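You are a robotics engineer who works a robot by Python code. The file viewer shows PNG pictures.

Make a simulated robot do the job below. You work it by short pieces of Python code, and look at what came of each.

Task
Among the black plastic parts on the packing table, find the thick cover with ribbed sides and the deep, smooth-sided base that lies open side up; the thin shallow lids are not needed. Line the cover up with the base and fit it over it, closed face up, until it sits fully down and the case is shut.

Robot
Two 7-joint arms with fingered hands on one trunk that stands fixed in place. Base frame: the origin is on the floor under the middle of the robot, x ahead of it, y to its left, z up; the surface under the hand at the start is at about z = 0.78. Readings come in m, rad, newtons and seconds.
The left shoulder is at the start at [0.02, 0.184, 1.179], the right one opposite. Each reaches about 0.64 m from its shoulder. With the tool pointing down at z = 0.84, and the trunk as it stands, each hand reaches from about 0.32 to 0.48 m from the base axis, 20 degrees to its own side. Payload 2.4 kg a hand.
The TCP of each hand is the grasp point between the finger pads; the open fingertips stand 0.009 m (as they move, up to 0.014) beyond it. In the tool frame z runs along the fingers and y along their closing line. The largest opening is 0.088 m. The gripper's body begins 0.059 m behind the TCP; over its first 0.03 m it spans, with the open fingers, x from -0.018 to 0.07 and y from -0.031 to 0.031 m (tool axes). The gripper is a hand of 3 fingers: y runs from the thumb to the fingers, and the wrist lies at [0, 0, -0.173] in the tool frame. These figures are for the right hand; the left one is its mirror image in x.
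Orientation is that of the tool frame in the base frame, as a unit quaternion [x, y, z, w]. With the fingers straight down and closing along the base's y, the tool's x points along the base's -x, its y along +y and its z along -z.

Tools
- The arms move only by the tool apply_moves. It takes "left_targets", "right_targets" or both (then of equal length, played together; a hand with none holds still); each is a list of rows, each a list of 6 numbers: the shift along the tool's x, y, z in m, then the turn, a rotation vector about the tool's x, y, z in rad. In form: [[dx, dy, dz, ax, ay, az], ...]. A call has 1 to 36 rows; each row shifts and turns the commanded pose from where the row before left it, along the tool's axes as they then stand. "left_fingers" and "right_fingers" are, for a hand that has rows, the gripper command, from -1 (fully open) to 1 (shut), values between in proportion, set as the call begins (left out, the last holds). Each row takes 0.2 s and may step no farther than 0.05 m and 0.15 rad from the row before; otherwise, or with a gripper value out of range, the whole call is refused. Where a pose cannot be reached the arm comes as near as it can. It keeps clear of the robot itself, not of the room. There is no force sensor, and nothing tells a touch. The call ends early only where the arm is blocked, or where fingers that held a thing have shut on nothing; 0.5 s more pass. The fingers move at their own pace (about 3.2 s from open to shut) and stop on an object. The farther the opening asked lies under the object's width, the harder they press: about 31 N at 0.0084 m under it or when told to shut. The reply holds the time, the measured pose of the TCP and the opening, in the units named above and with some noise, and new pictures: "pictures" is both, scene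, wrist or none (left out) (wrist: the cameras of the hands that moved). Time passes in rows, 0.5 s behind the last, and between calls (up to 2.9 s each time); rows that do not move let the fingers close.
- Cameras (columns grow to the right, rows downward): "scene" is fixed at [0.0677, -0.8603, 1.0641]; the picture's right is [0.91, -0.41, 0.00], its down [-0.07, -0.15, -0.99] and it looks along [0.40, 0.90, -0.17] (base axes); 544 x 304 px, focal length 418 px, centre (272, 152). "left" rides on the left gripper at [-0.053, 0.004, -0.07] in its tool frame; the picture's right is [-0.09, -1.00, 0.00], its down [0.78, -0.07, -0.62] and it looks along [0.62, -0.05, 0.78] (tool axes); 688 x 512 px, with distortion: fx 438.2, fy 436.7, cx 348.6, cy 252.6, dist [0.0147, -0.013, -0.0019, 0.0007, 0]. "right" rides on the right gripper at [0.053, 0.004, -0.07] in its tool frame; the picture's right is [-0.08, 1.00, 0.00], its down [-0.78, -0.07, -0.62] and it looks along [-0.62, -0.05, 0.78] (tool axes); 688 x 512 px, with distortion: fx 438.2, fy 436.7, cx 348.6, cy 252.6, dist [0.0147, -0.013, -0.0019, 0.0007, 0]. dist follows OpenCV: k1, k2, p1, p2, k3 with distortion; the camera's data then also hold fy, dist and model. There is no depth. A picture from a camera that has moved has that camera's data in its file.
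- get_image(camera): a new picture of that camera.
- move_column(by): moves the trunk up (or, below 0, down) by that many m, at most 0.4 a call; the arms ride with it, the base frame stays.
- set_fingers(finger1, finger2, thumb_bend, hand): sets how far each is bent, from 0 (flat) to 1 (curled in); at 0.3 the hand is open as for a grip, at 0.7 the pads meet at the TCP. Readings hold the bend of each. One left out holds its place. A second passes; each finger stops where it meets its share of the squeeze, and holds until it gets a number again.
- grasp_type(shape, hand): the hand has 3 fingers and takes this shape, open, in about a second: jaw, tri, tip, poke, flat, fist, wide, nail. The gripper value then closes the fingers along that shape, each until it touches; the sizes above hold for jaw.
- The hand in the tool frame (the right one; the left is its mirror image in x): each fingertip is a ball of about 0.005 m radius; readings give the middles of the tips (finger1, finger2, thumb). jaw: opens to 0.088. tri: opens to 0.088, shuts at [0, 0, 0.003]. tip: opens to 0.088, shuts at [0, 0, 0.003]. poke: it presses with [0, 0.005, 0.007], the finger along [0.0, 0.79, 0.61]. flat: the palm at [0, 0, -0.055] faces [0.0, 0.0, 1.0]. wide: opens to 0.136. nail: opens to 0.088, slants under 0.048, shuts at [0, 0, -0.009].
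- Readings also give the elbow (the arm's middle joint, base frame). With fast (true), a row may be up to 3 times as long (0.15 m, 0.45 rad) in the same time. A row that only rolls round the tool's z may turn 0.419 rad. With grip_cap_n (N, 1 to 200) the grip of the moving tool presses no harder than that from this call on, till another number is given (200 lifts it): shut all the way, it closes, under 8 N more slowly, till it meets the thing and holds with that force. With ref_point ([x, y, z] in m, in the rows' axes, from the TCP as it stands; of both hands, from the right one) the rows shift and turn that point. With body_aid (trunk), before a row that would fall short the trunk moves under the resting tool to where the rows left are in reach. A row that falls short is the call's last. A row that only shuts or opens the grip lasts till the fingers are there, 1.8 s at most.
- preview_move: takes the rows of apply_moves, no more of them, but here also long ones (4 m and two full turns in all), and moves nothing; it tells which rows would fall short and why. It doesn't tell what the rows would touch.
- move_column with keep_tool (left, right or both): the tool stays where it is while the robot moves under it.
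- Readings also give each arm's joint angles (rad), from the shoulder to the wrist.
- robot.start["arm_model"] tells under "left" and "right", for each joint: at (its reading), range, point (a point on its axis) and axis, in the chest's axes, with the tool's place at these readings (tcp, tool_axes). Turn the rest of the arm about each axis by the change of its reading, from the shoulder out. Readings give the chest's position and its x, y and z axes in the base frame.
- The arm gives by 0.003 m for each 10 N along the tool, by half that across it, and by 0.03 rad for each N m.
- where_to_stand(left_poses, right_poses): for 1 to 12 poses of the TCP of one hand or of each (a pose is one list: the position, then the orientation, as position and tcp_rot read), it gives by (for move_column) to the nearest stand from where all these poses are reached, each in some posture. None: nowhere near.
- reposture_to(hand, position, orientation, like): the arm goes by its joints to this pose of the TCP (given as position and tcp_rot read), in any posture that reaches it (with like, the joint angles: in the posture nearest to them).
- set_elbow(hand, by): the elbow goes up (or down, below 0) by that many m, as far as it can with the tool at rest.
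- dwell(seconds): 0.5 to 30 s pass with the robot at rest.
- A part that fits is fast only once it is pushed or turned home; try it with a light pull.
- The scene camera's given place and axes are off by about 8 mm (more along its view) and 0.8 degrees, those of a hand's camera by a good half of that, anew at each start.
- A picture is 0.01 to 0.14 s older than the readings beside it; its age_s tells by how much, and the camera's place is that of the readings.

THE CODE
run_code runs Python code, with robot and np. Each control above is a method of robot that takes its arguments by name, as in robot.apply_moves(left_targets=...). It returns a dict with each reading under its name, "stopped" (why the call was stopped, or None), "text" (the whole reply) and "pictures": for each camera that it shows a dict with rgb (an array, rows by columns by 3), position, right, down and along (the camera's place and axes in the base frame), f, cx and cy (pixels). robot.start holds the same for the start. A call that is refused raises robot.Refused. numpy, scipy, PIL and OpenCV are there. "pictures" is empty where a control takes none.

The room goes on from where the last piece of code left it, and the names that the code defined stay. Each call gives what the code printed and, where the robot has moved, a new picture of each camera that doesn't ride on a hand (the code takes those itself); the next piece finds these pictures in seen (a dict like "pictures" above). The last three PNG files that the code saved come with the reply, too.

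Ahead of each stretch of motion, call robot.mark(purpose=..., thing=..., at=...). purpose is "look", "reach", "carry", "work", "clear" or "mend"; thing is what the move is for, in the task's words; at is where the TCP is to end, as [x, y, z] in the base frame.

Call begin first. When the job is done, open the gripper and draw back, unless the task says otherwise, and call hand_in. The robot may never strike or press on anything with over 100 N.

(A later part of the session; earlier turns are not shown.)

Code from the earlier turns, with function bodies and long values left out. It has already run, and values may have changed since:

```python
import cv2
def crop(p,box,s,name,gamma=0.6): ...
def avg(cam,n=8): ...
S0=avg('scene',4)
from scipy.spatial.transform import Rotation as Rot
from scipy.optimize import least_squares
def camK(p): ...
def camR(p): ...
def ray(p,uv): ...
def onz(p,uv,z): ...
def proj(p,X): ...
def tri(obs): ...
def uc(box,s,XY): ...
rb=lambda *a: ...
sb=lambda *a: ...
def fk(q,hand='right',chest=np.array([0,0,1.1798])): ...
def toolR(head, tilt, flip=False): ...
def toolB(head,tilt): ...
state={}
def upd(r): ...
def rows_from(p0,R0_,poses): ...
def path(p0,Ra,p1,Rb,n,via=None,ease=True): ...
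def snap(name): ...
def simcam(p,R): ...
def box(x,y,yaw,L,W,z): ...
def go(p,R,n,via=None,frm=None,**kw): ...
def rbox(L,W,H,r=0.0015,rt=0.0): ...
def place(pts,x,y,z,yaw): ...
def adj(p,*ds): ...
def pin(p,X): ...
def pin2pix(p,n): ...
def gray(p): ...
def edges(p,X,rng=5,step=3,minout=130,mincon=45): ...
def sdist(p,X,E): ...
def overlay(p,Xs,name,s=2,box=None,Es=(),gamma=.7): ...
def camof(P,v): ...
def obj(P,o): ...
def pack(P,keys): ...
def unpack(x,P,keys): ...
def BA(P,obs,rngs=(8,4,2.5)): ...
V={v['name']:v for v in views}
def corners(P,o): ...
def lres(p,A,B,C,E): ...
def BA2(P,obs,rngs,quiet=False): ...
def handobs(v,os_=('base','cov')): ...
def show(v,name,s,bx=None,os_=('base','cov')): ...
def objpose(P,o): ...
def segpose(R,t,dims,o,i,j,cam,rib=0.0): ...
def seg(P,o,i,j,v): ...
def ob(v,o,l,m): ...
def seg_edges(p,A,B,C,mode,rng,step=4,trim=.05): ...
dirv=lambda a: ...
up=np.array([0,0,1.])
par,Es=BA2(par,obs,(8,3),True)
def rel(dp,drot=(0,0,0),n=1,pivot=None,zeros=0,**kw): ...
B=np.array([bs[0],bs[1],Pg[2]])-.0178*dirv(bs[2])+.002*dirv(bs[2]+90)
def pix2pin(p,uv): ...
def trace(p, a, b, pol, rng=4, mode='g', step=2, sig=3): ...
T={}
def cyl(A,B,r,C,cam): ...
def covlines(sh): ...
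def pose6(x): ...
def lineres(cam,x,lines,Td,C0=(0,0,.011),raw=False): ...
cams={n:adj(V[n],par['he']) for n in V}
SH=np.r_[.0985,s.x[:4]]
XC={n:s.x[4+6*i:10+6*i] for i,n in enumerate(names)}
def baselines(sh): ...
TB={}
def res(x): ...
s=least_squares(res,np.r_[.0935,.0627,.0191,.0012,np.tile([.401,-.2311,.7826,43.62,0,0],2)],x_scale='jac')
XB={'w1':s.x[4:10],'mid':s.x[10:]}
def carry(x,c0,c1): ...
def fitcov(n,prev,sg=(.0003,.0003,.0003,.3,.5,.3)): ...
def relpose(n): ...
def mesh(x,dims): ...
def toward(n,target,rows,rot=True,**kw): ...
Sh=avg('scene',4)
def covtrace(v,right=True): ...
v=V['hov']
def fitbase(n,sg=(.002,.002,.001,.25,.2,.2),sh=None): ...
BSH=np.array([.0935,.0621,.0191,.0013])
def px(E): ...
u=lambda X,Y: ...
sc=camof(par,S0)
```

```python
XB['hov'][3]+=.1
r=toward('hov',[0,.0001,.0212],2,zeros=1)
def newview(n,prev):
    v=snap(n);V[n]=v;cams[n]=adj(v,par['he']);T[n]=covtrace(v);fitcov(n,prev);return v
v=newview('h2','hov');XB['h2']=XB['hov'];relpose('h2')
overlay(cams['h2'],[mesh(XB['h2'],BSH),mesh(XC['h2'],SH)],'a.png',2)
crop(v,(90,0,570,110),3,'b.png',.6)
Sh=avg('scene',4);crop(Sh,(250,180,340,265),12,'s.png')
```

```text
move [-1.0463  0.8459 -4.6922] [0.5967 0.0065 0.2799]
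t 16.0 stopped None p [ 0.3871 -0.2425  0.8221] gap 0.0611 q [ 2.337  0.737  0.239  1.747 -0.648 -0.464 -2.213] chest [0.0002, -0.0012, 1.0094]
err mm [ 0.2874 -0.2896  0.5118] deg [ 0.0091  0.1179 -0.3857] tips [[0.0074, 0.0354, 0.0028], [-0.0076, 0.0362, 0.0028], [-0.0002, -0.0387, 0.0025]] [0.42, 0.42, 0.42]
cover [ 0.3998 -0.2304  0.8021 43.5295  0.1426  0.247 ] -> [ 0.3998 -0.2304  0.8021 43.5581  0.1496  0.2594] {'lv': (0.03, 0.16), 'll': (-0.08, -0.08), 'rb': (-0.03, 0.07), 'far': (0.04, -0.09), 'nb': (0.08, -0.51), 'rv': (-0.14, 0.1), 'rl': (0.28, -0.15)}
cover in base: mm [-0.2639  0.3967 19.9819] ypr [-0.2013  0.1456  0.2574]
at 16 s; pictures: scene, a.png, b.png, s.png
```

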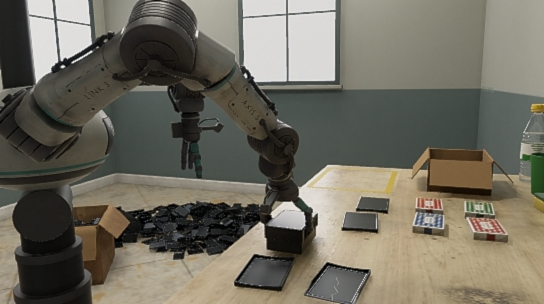

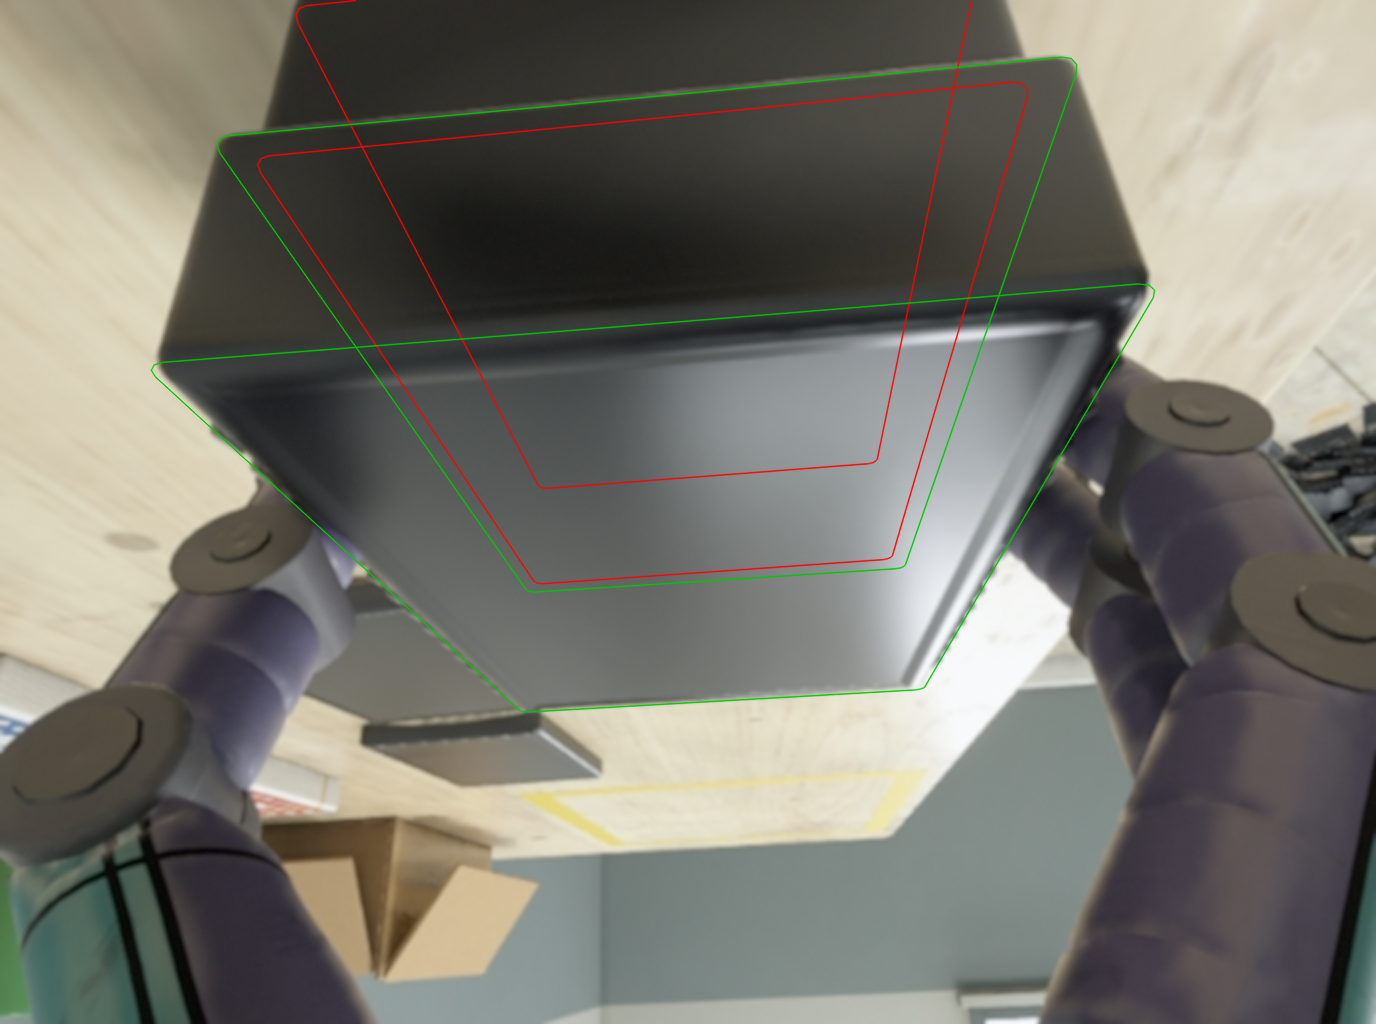

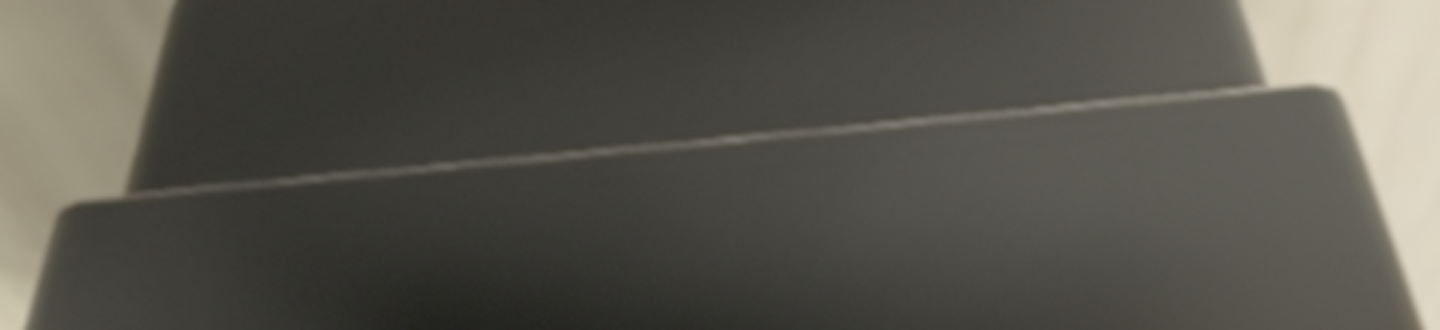

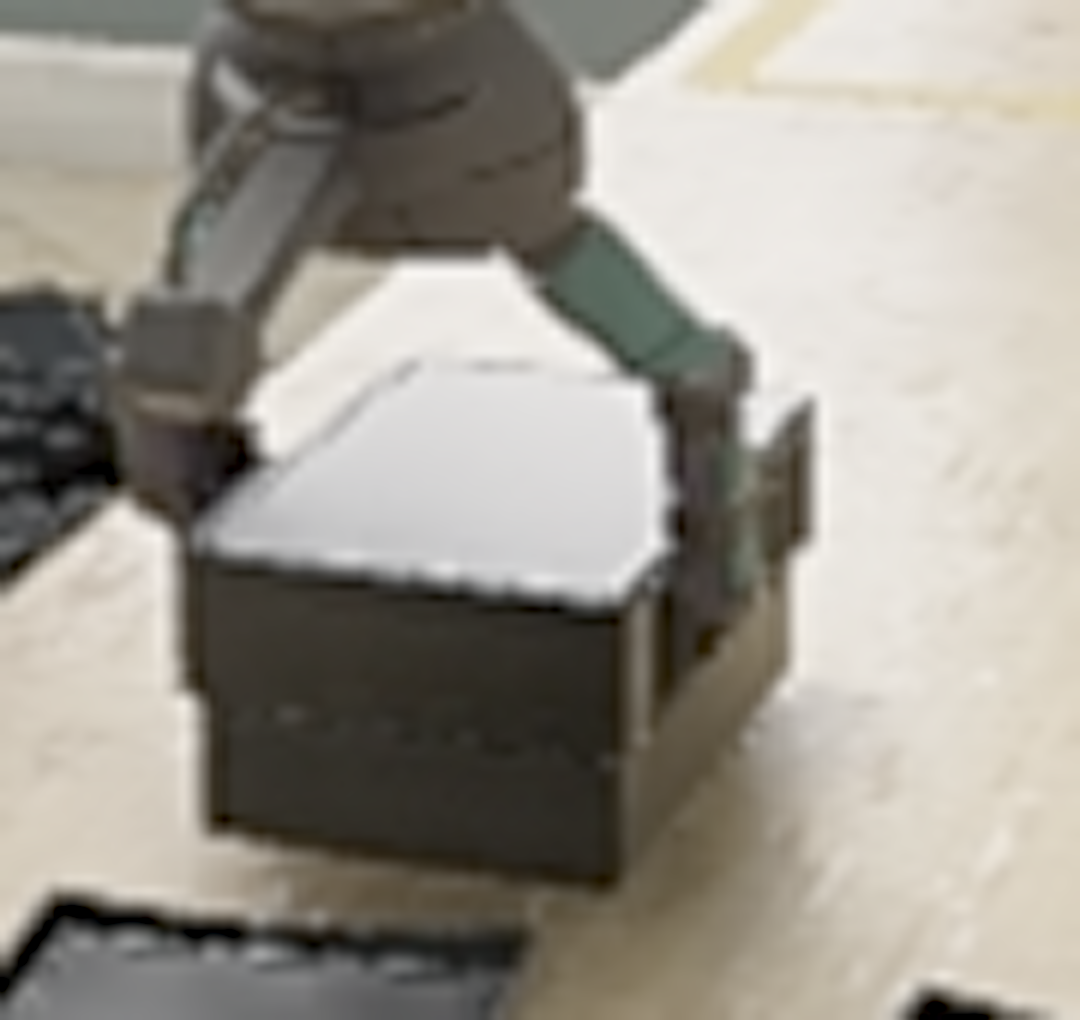

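```python
u=lambda X,Y:(90+X/3-.33,Y/3-.33)
TB['h2']=dict(lv=trace(v,u(129,180),u(174,10),1,3,'s',1),rv=trace(v,u(1236,5),u(1262,75),1,3,'s',1))
fitbase('h2')
Rb_,tb=pose6(XB['h2']);d=Rb_.T@(XC['h2'][:3]-tb)
if abs(d[0])<.0008 and abs(d[1])<.0006:
    robot.mark(purpose='carry',thing='thick cover with ribbed sides',at=[.387,-.2425,.80])
    r=rel(-Rb_@[d[0]*.5,d[1]*.7,0]-.008*up,n=3)
    v=newview('h3','h2');XB['h3']=XB['h2'];relpose('h3')
    overlay(cams['h3'],[mesh(XB['h3'],BSH),mesh(XC['h3'],SH)],'a.png',2)
    Sh=avg('scene',4);crop(Sh,(250,180,340,265),12,'s.png')
```

```text
base [ 0.3998 -0.2308  0.7824 43.7089  0.0048 -0.0374] [0.0001 0.0001 0.001  0.2495 0.1891 0.1805] {'lv': (-0.04, 0.04), 'rv': (-0.07, 0.06)}
cover in base: mm [ 0.3187  0.2341 19.7165] ypr [-0.1507  0.1448  0.2968]
t 16.9 stopped None p [ 0.3878 -0.2424  0.8139] gap 0.0611 q [ 2.306  0.737  0.246  1.737 -0.651 -0.447 -2.218] chest [0.0002, -0.0012, 1.0094]
err mm [ 0.702   0.3285 -0.2001] deg [0. 0. 0.] tips [[0.0074, 0.0354, 0.0028], [-0.0076, 0.0362, 0.0028], [-0.0002, -0.0387, 0.0025]] [0.42, 0.42, 0.42]
cover [ 0.401  -0.2304  0.7955 43.6214  0.1752  0.2036] -> [ 0.4009 -0.2304  0.7954 43.6031  0.2721  0.2112] {'lv': (0.0, 0.05), 'll': (-0.0, -0.03), 'rb': (-0.04, 0.07), 'far': (0.06, -0.09), 'nb': (0.08, -0.2), 'rv': (-0.17, 0.12), 'rl': (0.26, -0.19)}
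cover in base: mm [ 1.1334 -0.5504 13.0495] ypr [-0.1056  0.2673  0.2486]
at 17 s; pictures: scene, a.png, s.png
```

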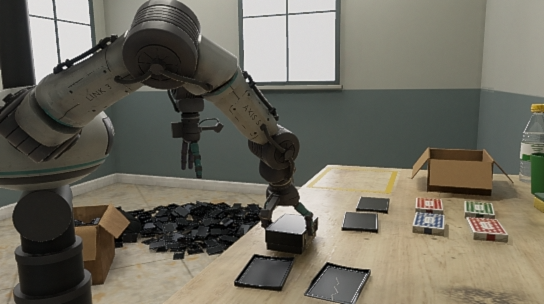

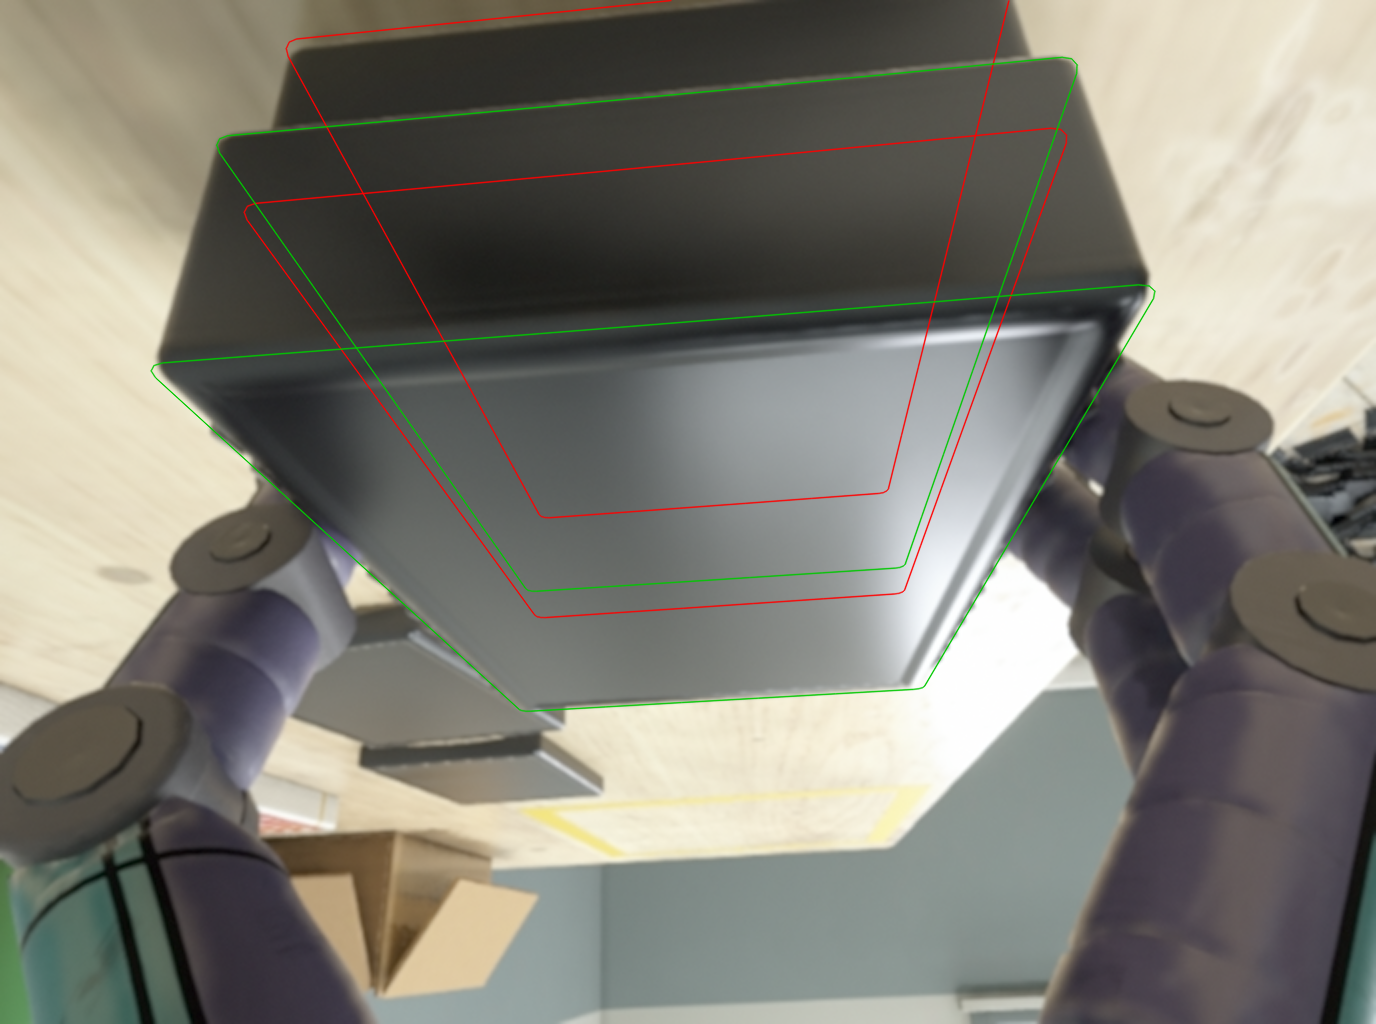

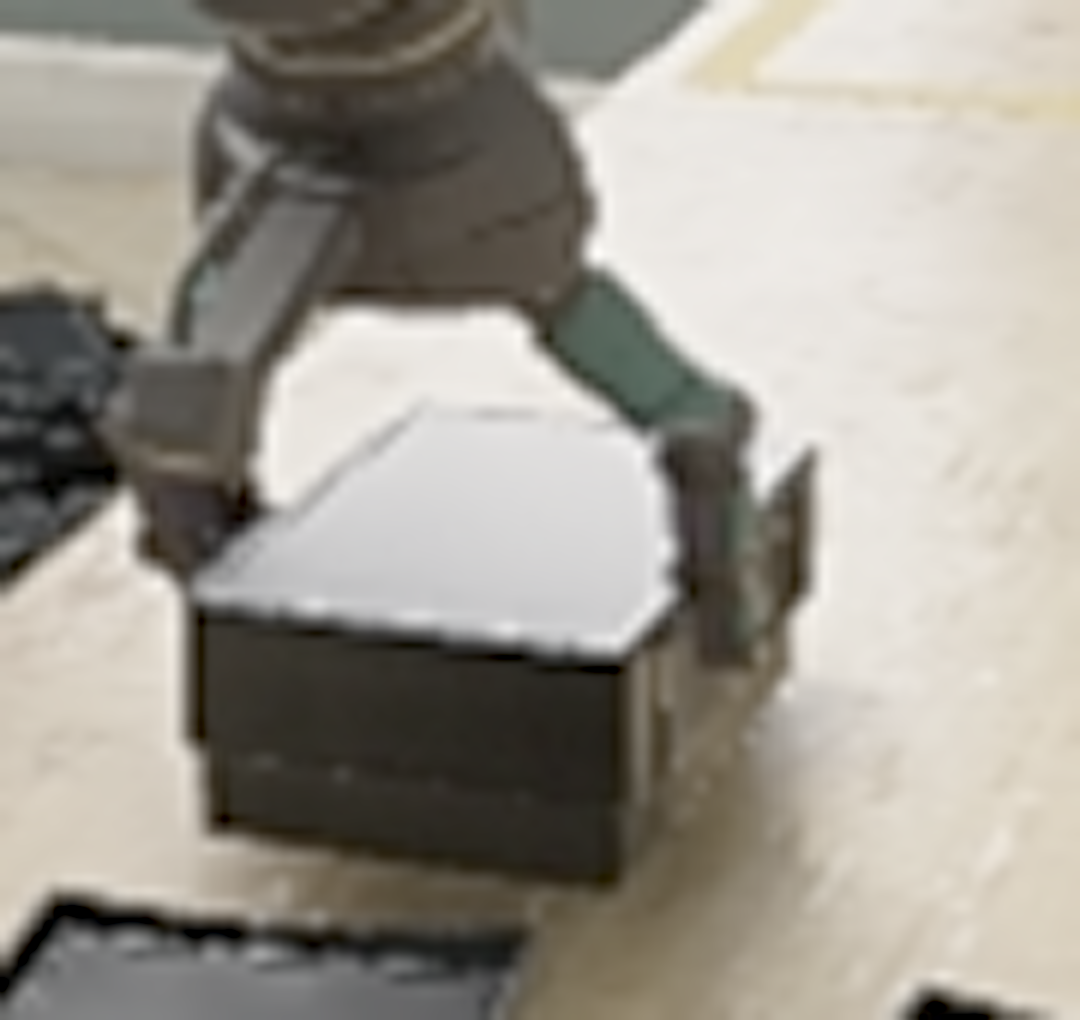

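```python
robot.mark(purpose='work',thing='thick cover with ribbed sides',at=[.3875,-.2425,.798])
r=rel(-.016*up,n=5,zeros=1)
v=newview('h4','h3');XB['h4']=XB['h2'];relpose('h4')
overlay(cams['h4'],[mesh(XB['h4'],BSH),mesh(XC['h4'],SH)],'a.png',2)
crop(v,(90,0,570,110),3,'b.png',.6)
Sh=avg('scene',4);crop(Sh,(250,180,340,265),12,'s.png')
```

```text
t 18.1 stopped None p [ 0.3882 -0.2428  0.7978] gap 0.0606 q [ 2.246  0.737  0.257  1.726 -0.658 -0.405 -2.227] chest [0.0002, -0.0012, 1.0094]
err mm [ 0.4 -0.4 -0.1] deg [0. 0. 0.] tips [[0.0074, 0.0354, 0.0028], [-0.0076, 0.0362, 0.0028], [-0.0002, -0.0387, 0.0025]] [0.42, 0.42, 0.42]
cover [ 0.4008 -0.2306  0.7795 43.6368  0.2544  0.2073] -> [ 0.4003 -0.2306  0.7795 44.0868 -0.1192  0.3702] {'lv': (-0.26, 0.66), 'll': (-0.28, -3.89), 'rb': (1.5, -0.01), 'far': (-0.37, -0.49), 'rv': (-0.63, 0.35), 'rl': (-1.32, 2.03)}
cover in base: mm [ 0.5304 -0.21   -2.9394] ypr [ 0.3779 -0.1243  0.4076]
at 18 s; pictures: scene, a.png, b.png, s.png
```

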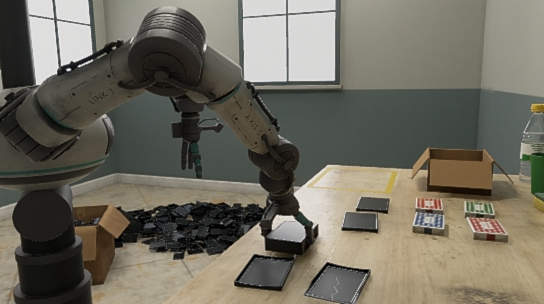

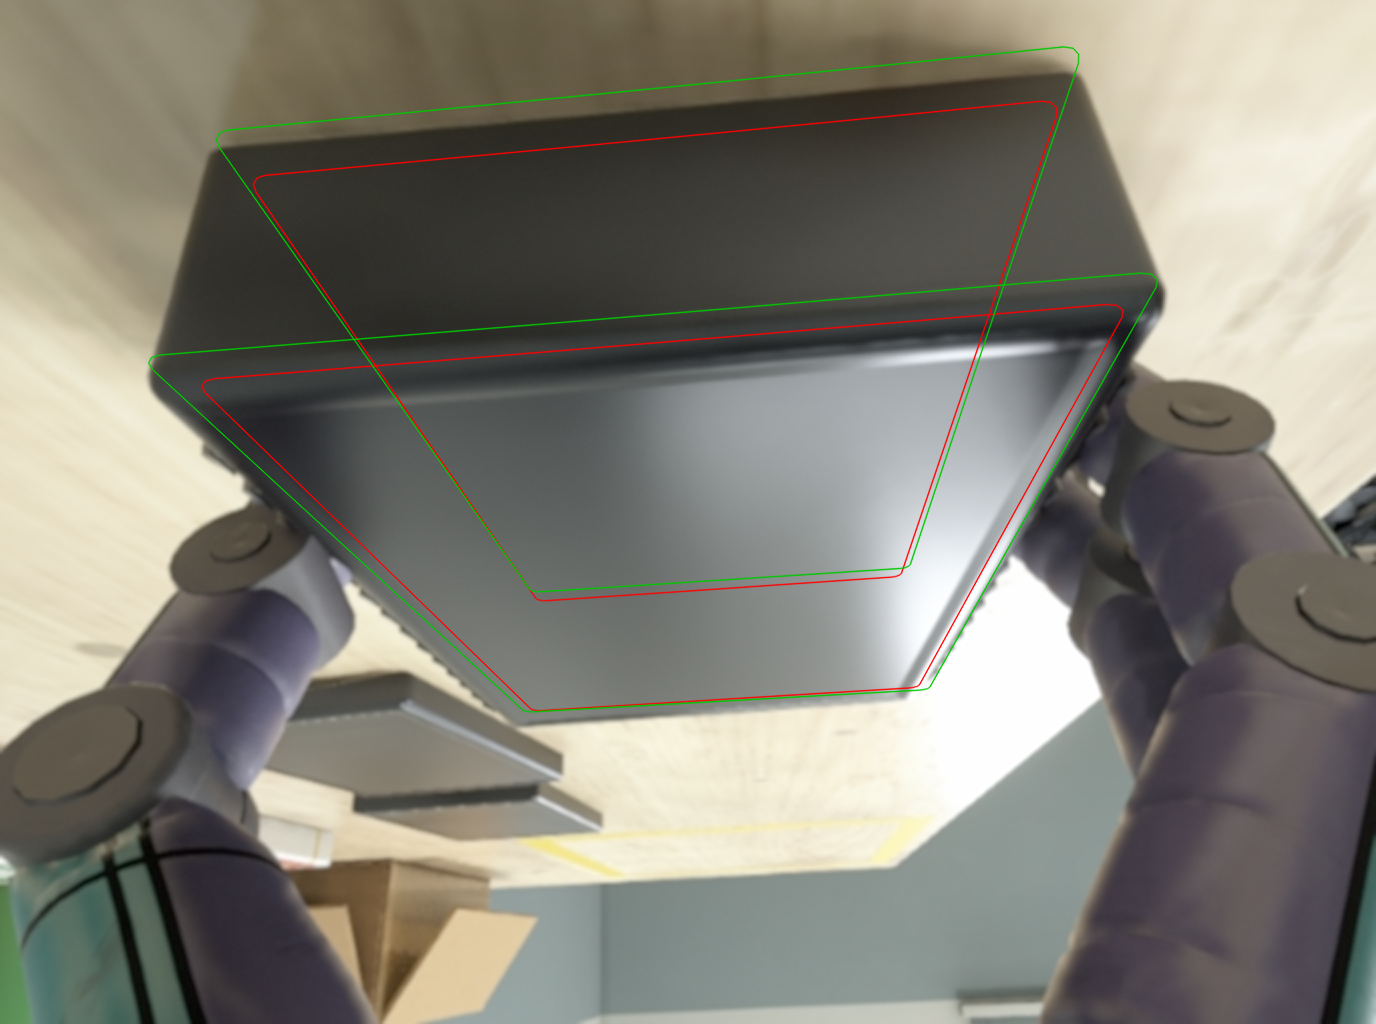

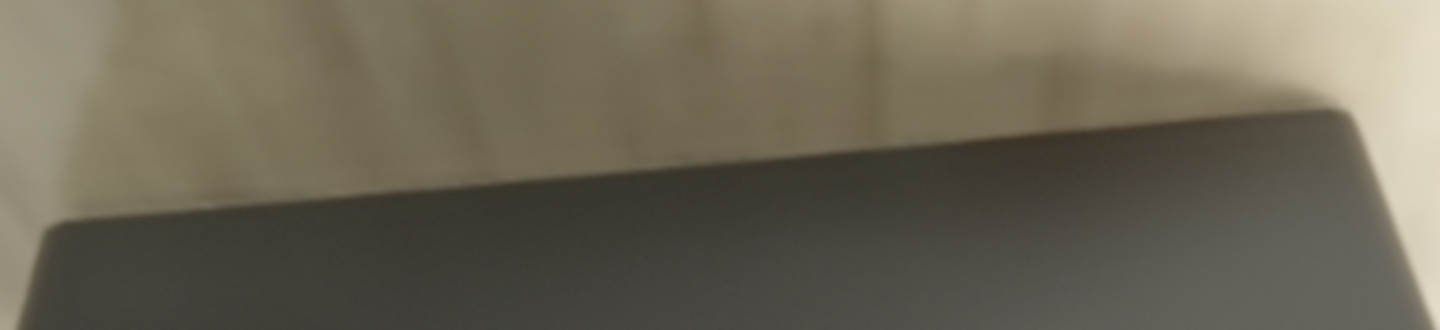

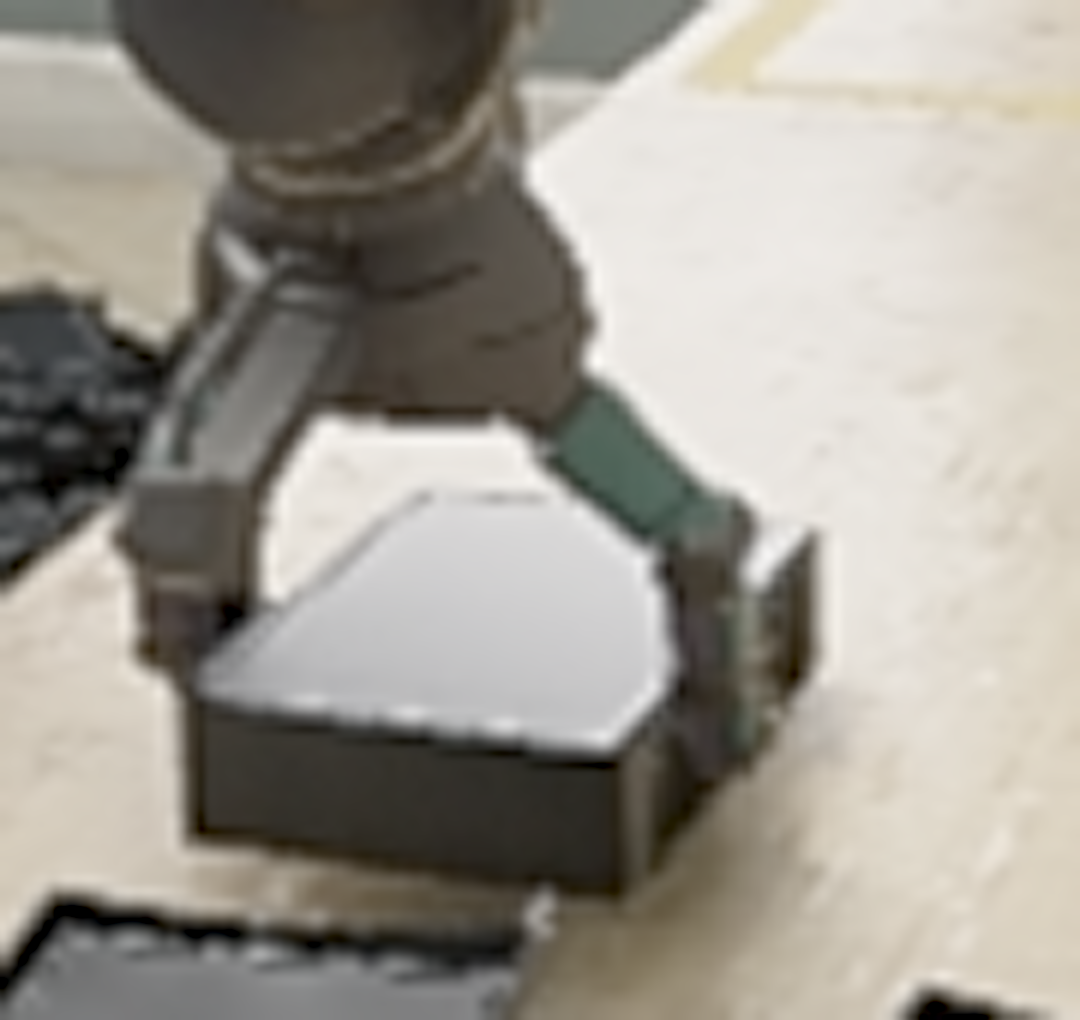

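```python
v=V['h4']
T['h4']=dict(nb=trace(v,(118,73),(520,37),1,mode='s'),lv=trace(v,(78,175),(102,88),1,mode='s'),rv=trace(v,(547,52),(577,132),1,mode='s'),
  ll=trace(v,(98,214),(80,198),1,4,step=1),rl=trace(v,(580,158),(569,178),1,4,step=1),far=trace(v,(400,352),(280,360),1,4),rb=trace(v,(482,300),(454,345),1,3))
fitcov('h4','h3',sg=(.003,.003,.003,2,2,2));relpose('h4')
v=V['h3'];TB['h3']=dict(lv=trace(v,(137,60),(144,34),1,3,'s',1),rv=trace(v,(505,3),(514,25),1,3,'s',1),nb=trace(v,(158,23),(340,5),1,3,'s'))
_bl=baselines
def baselines(sh,_bl=_bl):
    d=_bl(sh);d['nb']=([-sh[0]/2+.0008,-sh[1]/2,.0008],[-sh[0]/2+.0008,sh[1]/2,.0008],.0008);return d
fitbase('h3',sg=(.002,.002,.002,.25,.2,.2))
overlay(cams['h4'],[mesh(XC['h4'],SH)],'a.png',2,None,list(T['h4'].values()))
a=np.vstack([V[n]['rgb'][0:110,70:620] for n in['at','grip','h4']]);crop(a,(0,0,550,330),2.5,'b.png',.8)
```

```text
cover [ 0.4008 -0.2306  0.7795 43.6368  0.2544  0.2073] -> [ 0.4009 -0.2312  0.7817 42.64   -0.1374 -0.7723] {'nb': (-0.05, 0.06), 'lv': (-0.12, 0.21), 'rv': (-0.19, 0.1), 'll': (-0.04, -0.03), 'rl': (0.32, -0.14), 'far': (0.15, -0.13), 'rb': (-0.04, 0.07)}
cover in base: mm [ 0.5652 -1.0609 -0.7055] ypr [-1.0689 -0.1415 -0.7348]
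base [ 0.4006 -0.2303  0.7817 43.7563  0.0028 -0.0278] [0.0001 0.0001 0.0002 0.1732 0.1962 0.1788] {'lv': (-0.02, 0.02), 'rv': (0.01, -0.01), 'nb': (-0.03, 0.03)}
cover in base: mm [ 0.1384 -0.3639 13.7561] ypr [-0.1531  0.2694  0.239 ]
at 18 s; pictures: a.png, b.png
```

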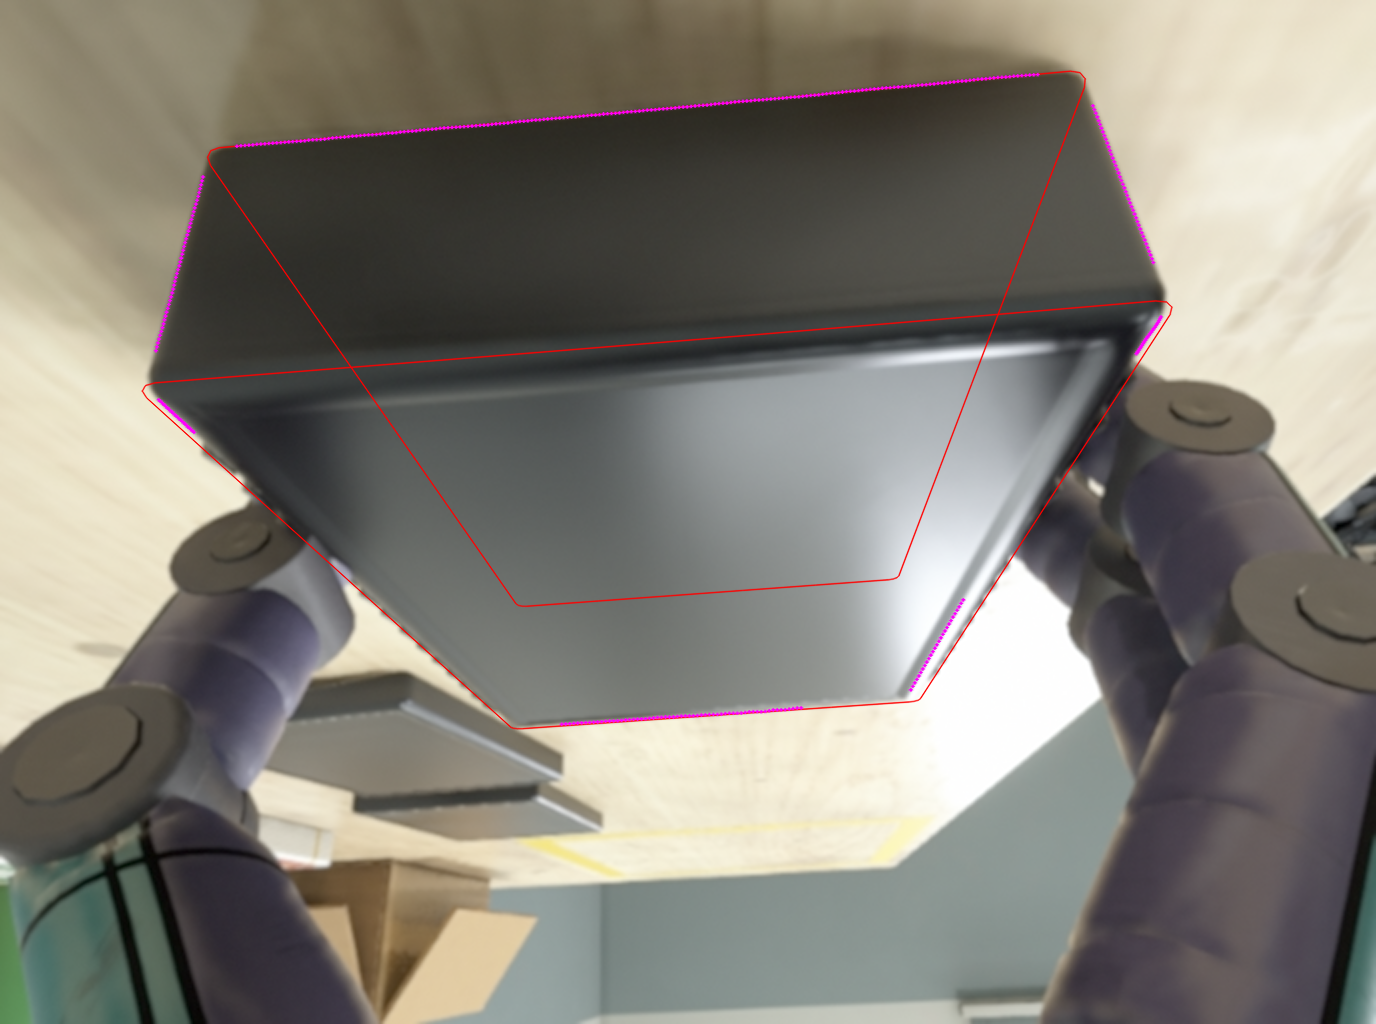

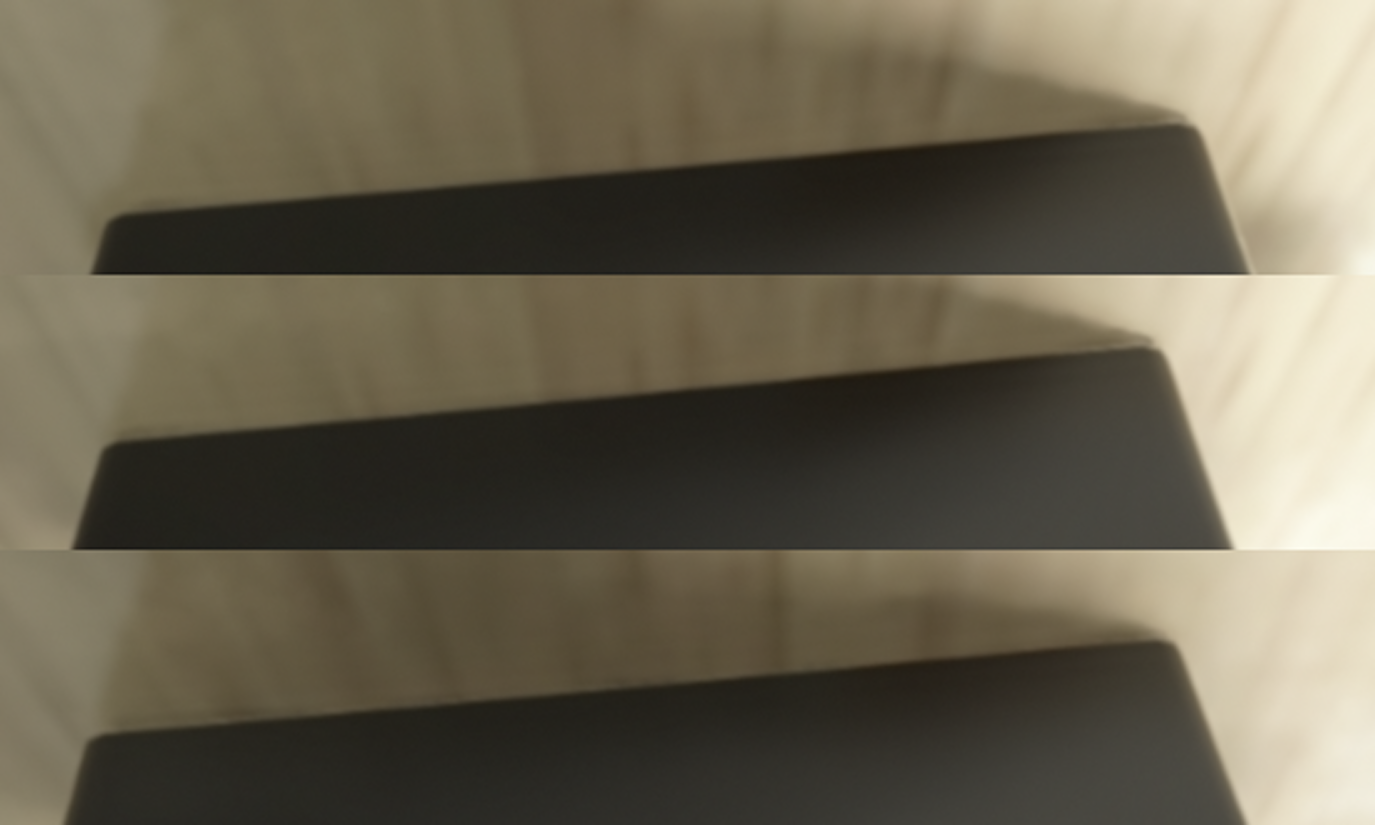

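```python
from scipy.ndimage import gaussian_filter, binary_erosion
def tablemask(v):
    im=v['rgb'];m=(im[...,0]-im[...,2]>14)&(im[...,0]>80)&(im[...,0]<250)
    return binary_erosion(m,iterations=7)
def hp(v):
    g=np.log(v['rgb'][...,2]+10);return gaussian_filter(g,1.2)-gaussian_filter(g,4)
def warp_to(c1,c0,z):
    H,W=c1['rgb'].shape[:2];uu,vv=np.meshgrid(np.arange(W),np.arange(H))
    n=pix2pin(c1,np.c_[uu.ravel(),vv.ravel()])/c1['f'];d=np.c_[n,np.ones(len(n))]@camR(c1).T
    t=(z-c1['position'][2])/np.minimum(d[:,2],-1e-3);X=c1['position']+d*t[:,None]
    return proj(c0,X).reshape(H,W,2).astype(np.float32),X.reshape(H,W,3)
def table_align(c1,c0,z,name=None):
    c=c1
    for it,S in enumerate([10,5,3]):
        uv,X=warp_to(c,c0,z);w0=dict(rgb=cv2.remap(c0['rgb'].astype(np.float32),uv[...,0],uv[...,1],cv2.INTER_LINEAR))
        A=hp(w0).astype(np.float32);Bm=hp(c1).astype(np.float32);m=tablemask(w0)&tablemask(c1);pts=[];h=12
        gy,gx=np.gradient(A)
        for y in range(h+S,430,10):
            for x in range(h+S,688-h-S,10):
                sl=np.s_[y-h:y+h+1,x-h:x+h+1]
                if not m[sl].all():continue
                cc=cv2.matchTemplate(Bm[y-h-S:y+h+S+1,x-h-S:x+h+S+1],A[sl],cv2.TM_CCOEFF_NORMED);j,i=np.unravel_index(cc.argmax(),cc.shape)
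                if cc.max()<.75 or min(i,j)==0 or max(i,j)==2*S:continue
                f=lambda a,b,c:.5*(a-c)/(a-2*b+c)
                G_=np.c_[gx[sl].ravel(),gy[sl].ravel()];M=G_.T@G_;M/=np.trace(M)
                pts.append((X[y,x],(x+i-S+f(*cc[j,i-1:i+2]),y+j-S+f(*cc[j-1:j+2,i])),np.linalg.cholesky(M).T))
        Xs=np.array([p[0] for p in pts]);U=np.array([p[1] for p in pts]);Wt=np.array([p[2] for p in pts])
        s=least_squares(lambda d:np.einsum('nij,nj->ni',Wt,proj(adj(c1,d),Xs)-U).ravel()/.3,np.zeros(6),loss='soft_l1',x_scale=.001);c=adj(c1,s.x)
    print(len(pts),'rms',np.std(s.fun)*.3,'dpos mm',(c['position']-c1['position'])*1000,'drot',np.degrees(s.x[3:]))
    if name:overlay(c1,[],name,1.5,None,[pix2pin(c1,U)])
    return c
c4=table_align(cams['h4'],cams['h3'],XB['h3'][2],'a.png')
XC['h4t']=carry(XC['h4'],cams['h4'],c4);XB['h4t']=XB['h3'];relpose('h4t')
```

```text
138 rms 0.30727598829385466 dpos mm [-0.128   0.1814  0.6096] drot [0.0212 0.0118 0.0361]
cover in base: mm [-0.4161 -0.627   0.5764] ypr [-1.1214 -0.1205 -0.7057]
at 18 s; pictures: a.png
```

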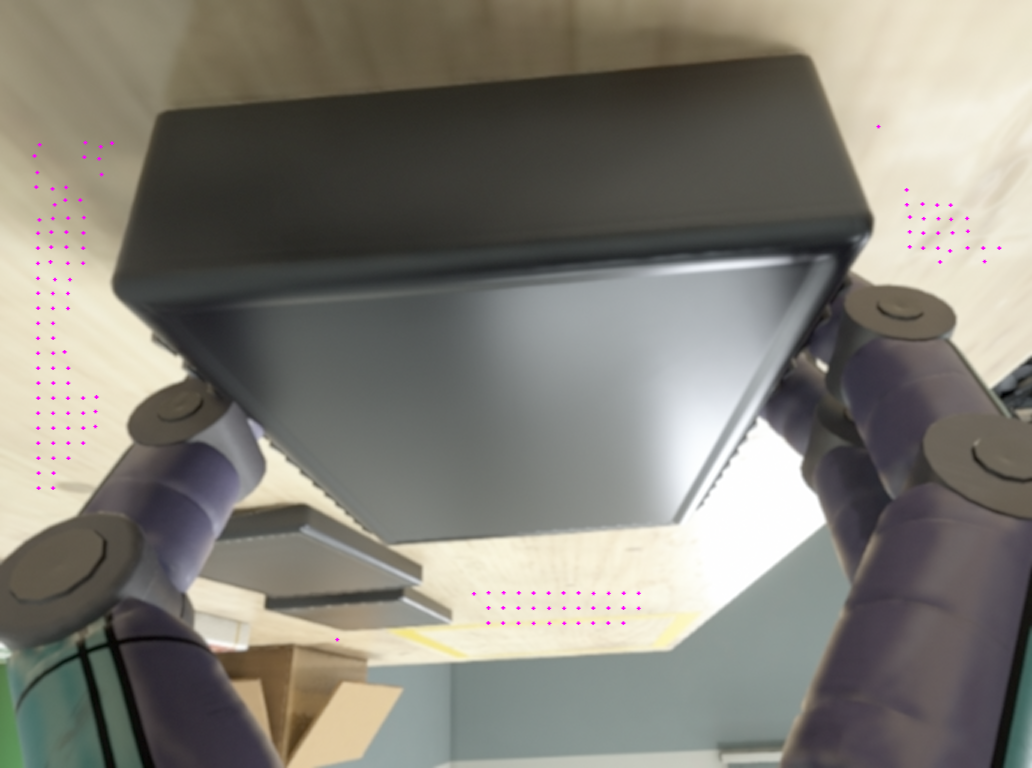

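```python
robot.mark(purpose='clear',thing='thick cover with ribbed sides',at=state['p'].tolist())
r=upd(robot.apply_moves(right_targets=[[0.]*6],right_fingers=-0.22))
v=snap('rel');V['rel']=v;cams['rel']=adj(v,par['he'])
def autotrace(n,x,rng):
    c=cams[n];R,t=pose6(x);ln=covlines(SH);C=R@[0,0,.011]+t;out={}
    for k,(s0,s1,m) in dict(nb=(.04,.96,'s'),lv=(.8,.15,'s'),rv=(.15,.8,'s'),ll=(.075,.025,'g'),rl=(.025,.075,'g'),far=(.65,.08,'g'),rb=(.68,.95,'g')).items():
        A,B,rad=ln[k];A,B,_=cyl(R@A+t,R@B+t,rad,C,c['position']);a,b=proj(c,np.array([A+(B-A)*s0,A+(B-A)*s1]))
        out[k]=trace(V[n],a,b,1,min(rng,4) if k=='rb' else rng,m)
    return out
T['rel']=autotrace('rel',carry(XC['h4'],cams['h4'],cams['rel']),8);fitcov('rel','h4',sg=(.003,.003,.003,2,2,2))
T['rel']=autotrace('rel',XC['rel'],3);fitcov('rel','h4',sg=(.003,.003,.003,2,2,2))
c5=table_align(cams['rel'],cams['h3'],XB['h3'][2])
XC['relt']=carry(XC['rel'],cams['rel'],c5);XB['relt']=XB['h3'];relpose('relt')
overlay(cams['rel'],[mesh(XC['rel'],SH)],'a.png',2,None,list(T['rel'].values()))
```

```text
t 19.6 stopped None p [ 0.3881 -0.2427  0.7977] gap 0.0823 q [ 2.248  0.737  0.255  1.726 -0.658 -0.405 -2.225] chest [0.0002, -0.0012, 1.0094]
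cover [ 0.4008 -0.2312  0.7816 42.6267 -0.1407 -0.7885] -> [ 0.4006 -0.231   0.7812 42.4393 -0.1473  0.1646] {'nb': (-0.01, -0.03), 'lv': (-0.12, 0.13), 'rv': (-0.04, 0.07), 'll': (0.55, -0.07), 'rl': (-1.23, -0.18), 'far': (0.13, -0.13), 'rb': (-0.01, 0.04)}
cover [ 0.4008 -0.2312  0.7816 42.6267 -0.1407 -0.7885] -> [ 0.4006 -0.231   0.7812 42.4374 -0.1514  0.175 ] {'nb': (-0.05, -0.04), 'lv': (-0.08, 0.15), 'rv': (-0.05, 0.1), 'll': (0.01, -0.05), 'rl': (-0.32, -0.18), 'far': (0.12, -0.13), 'rb': (-0.01, 0.04)}
88 rms 0.2945067085156441 dpos mm [-0.2423  0.2135  0.5981] drot [0.0141 0.0383 0.038 ]
cover in base: mm [-0.5562 -0.1459  0.0672] ypr [-1.3016 -0.143   0.2548]
at 20 s; pictures: scene, a.png
```

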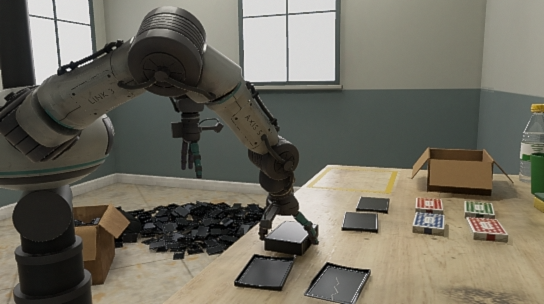

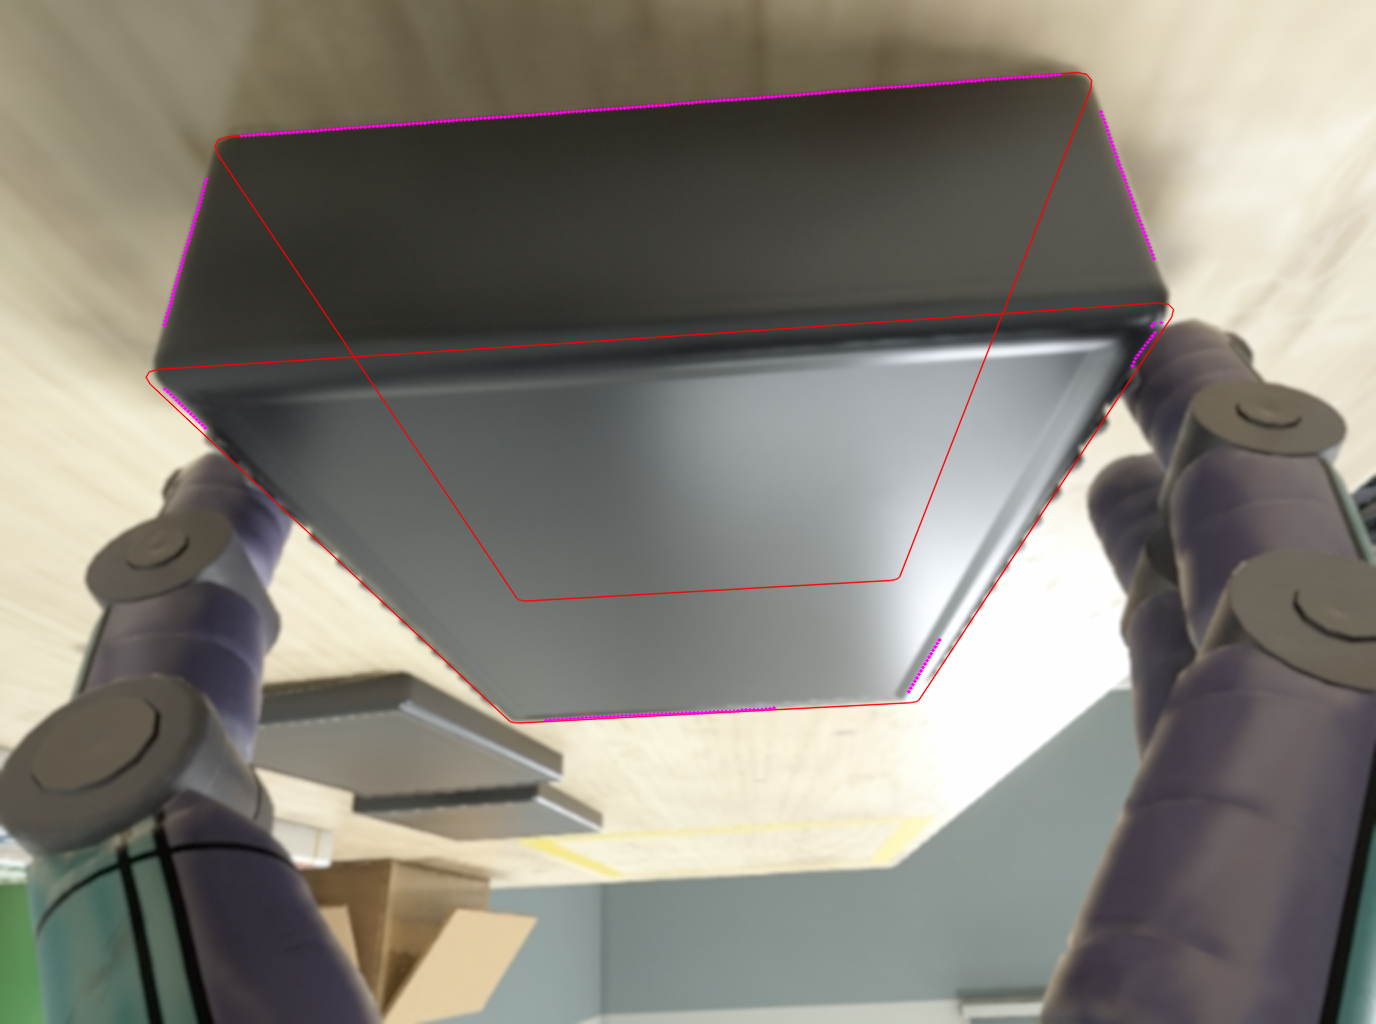

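```python
dp=.085*up-.03*dirv(43.7)
robot.mark(purpose='clear',thing='thick cover with ribbed sides',at=(state['p']+dp).tolist())
r=rel(dp,n=5,right_fingers=-0.6)
Se=avg('scene',4)
a=np.vstack([S0['rgb'][140:304,220:544],Se['rgb'][140:304,220:544]]);crop(a,(0,0,324,328),4,'s.png',.8)
v=snap('end');crop(v,(0,0,688,512),1.5,'a.png',.8)
```

```text
t 21.0 stopped None p [ 0.3662 -0.2641  0.8824] gap 0.1099 q [ 2.642  0.817  0.136  1.819 -0.656 -0.66  -2.217] chest [0.0001, -0.0012, 1.0094]
err mm [-0.211  -0.6735 -0.3   ] deg [0. 0. 0.] tips [[0.0076, 0.06, -0.0027], [-0.0074, 0.0588, -0.003], [0.0004, -0.0613, -0.0038]] [0.16, 0.16, 0.04]
at 21 s; pictures: scene, s.png, a.png
```

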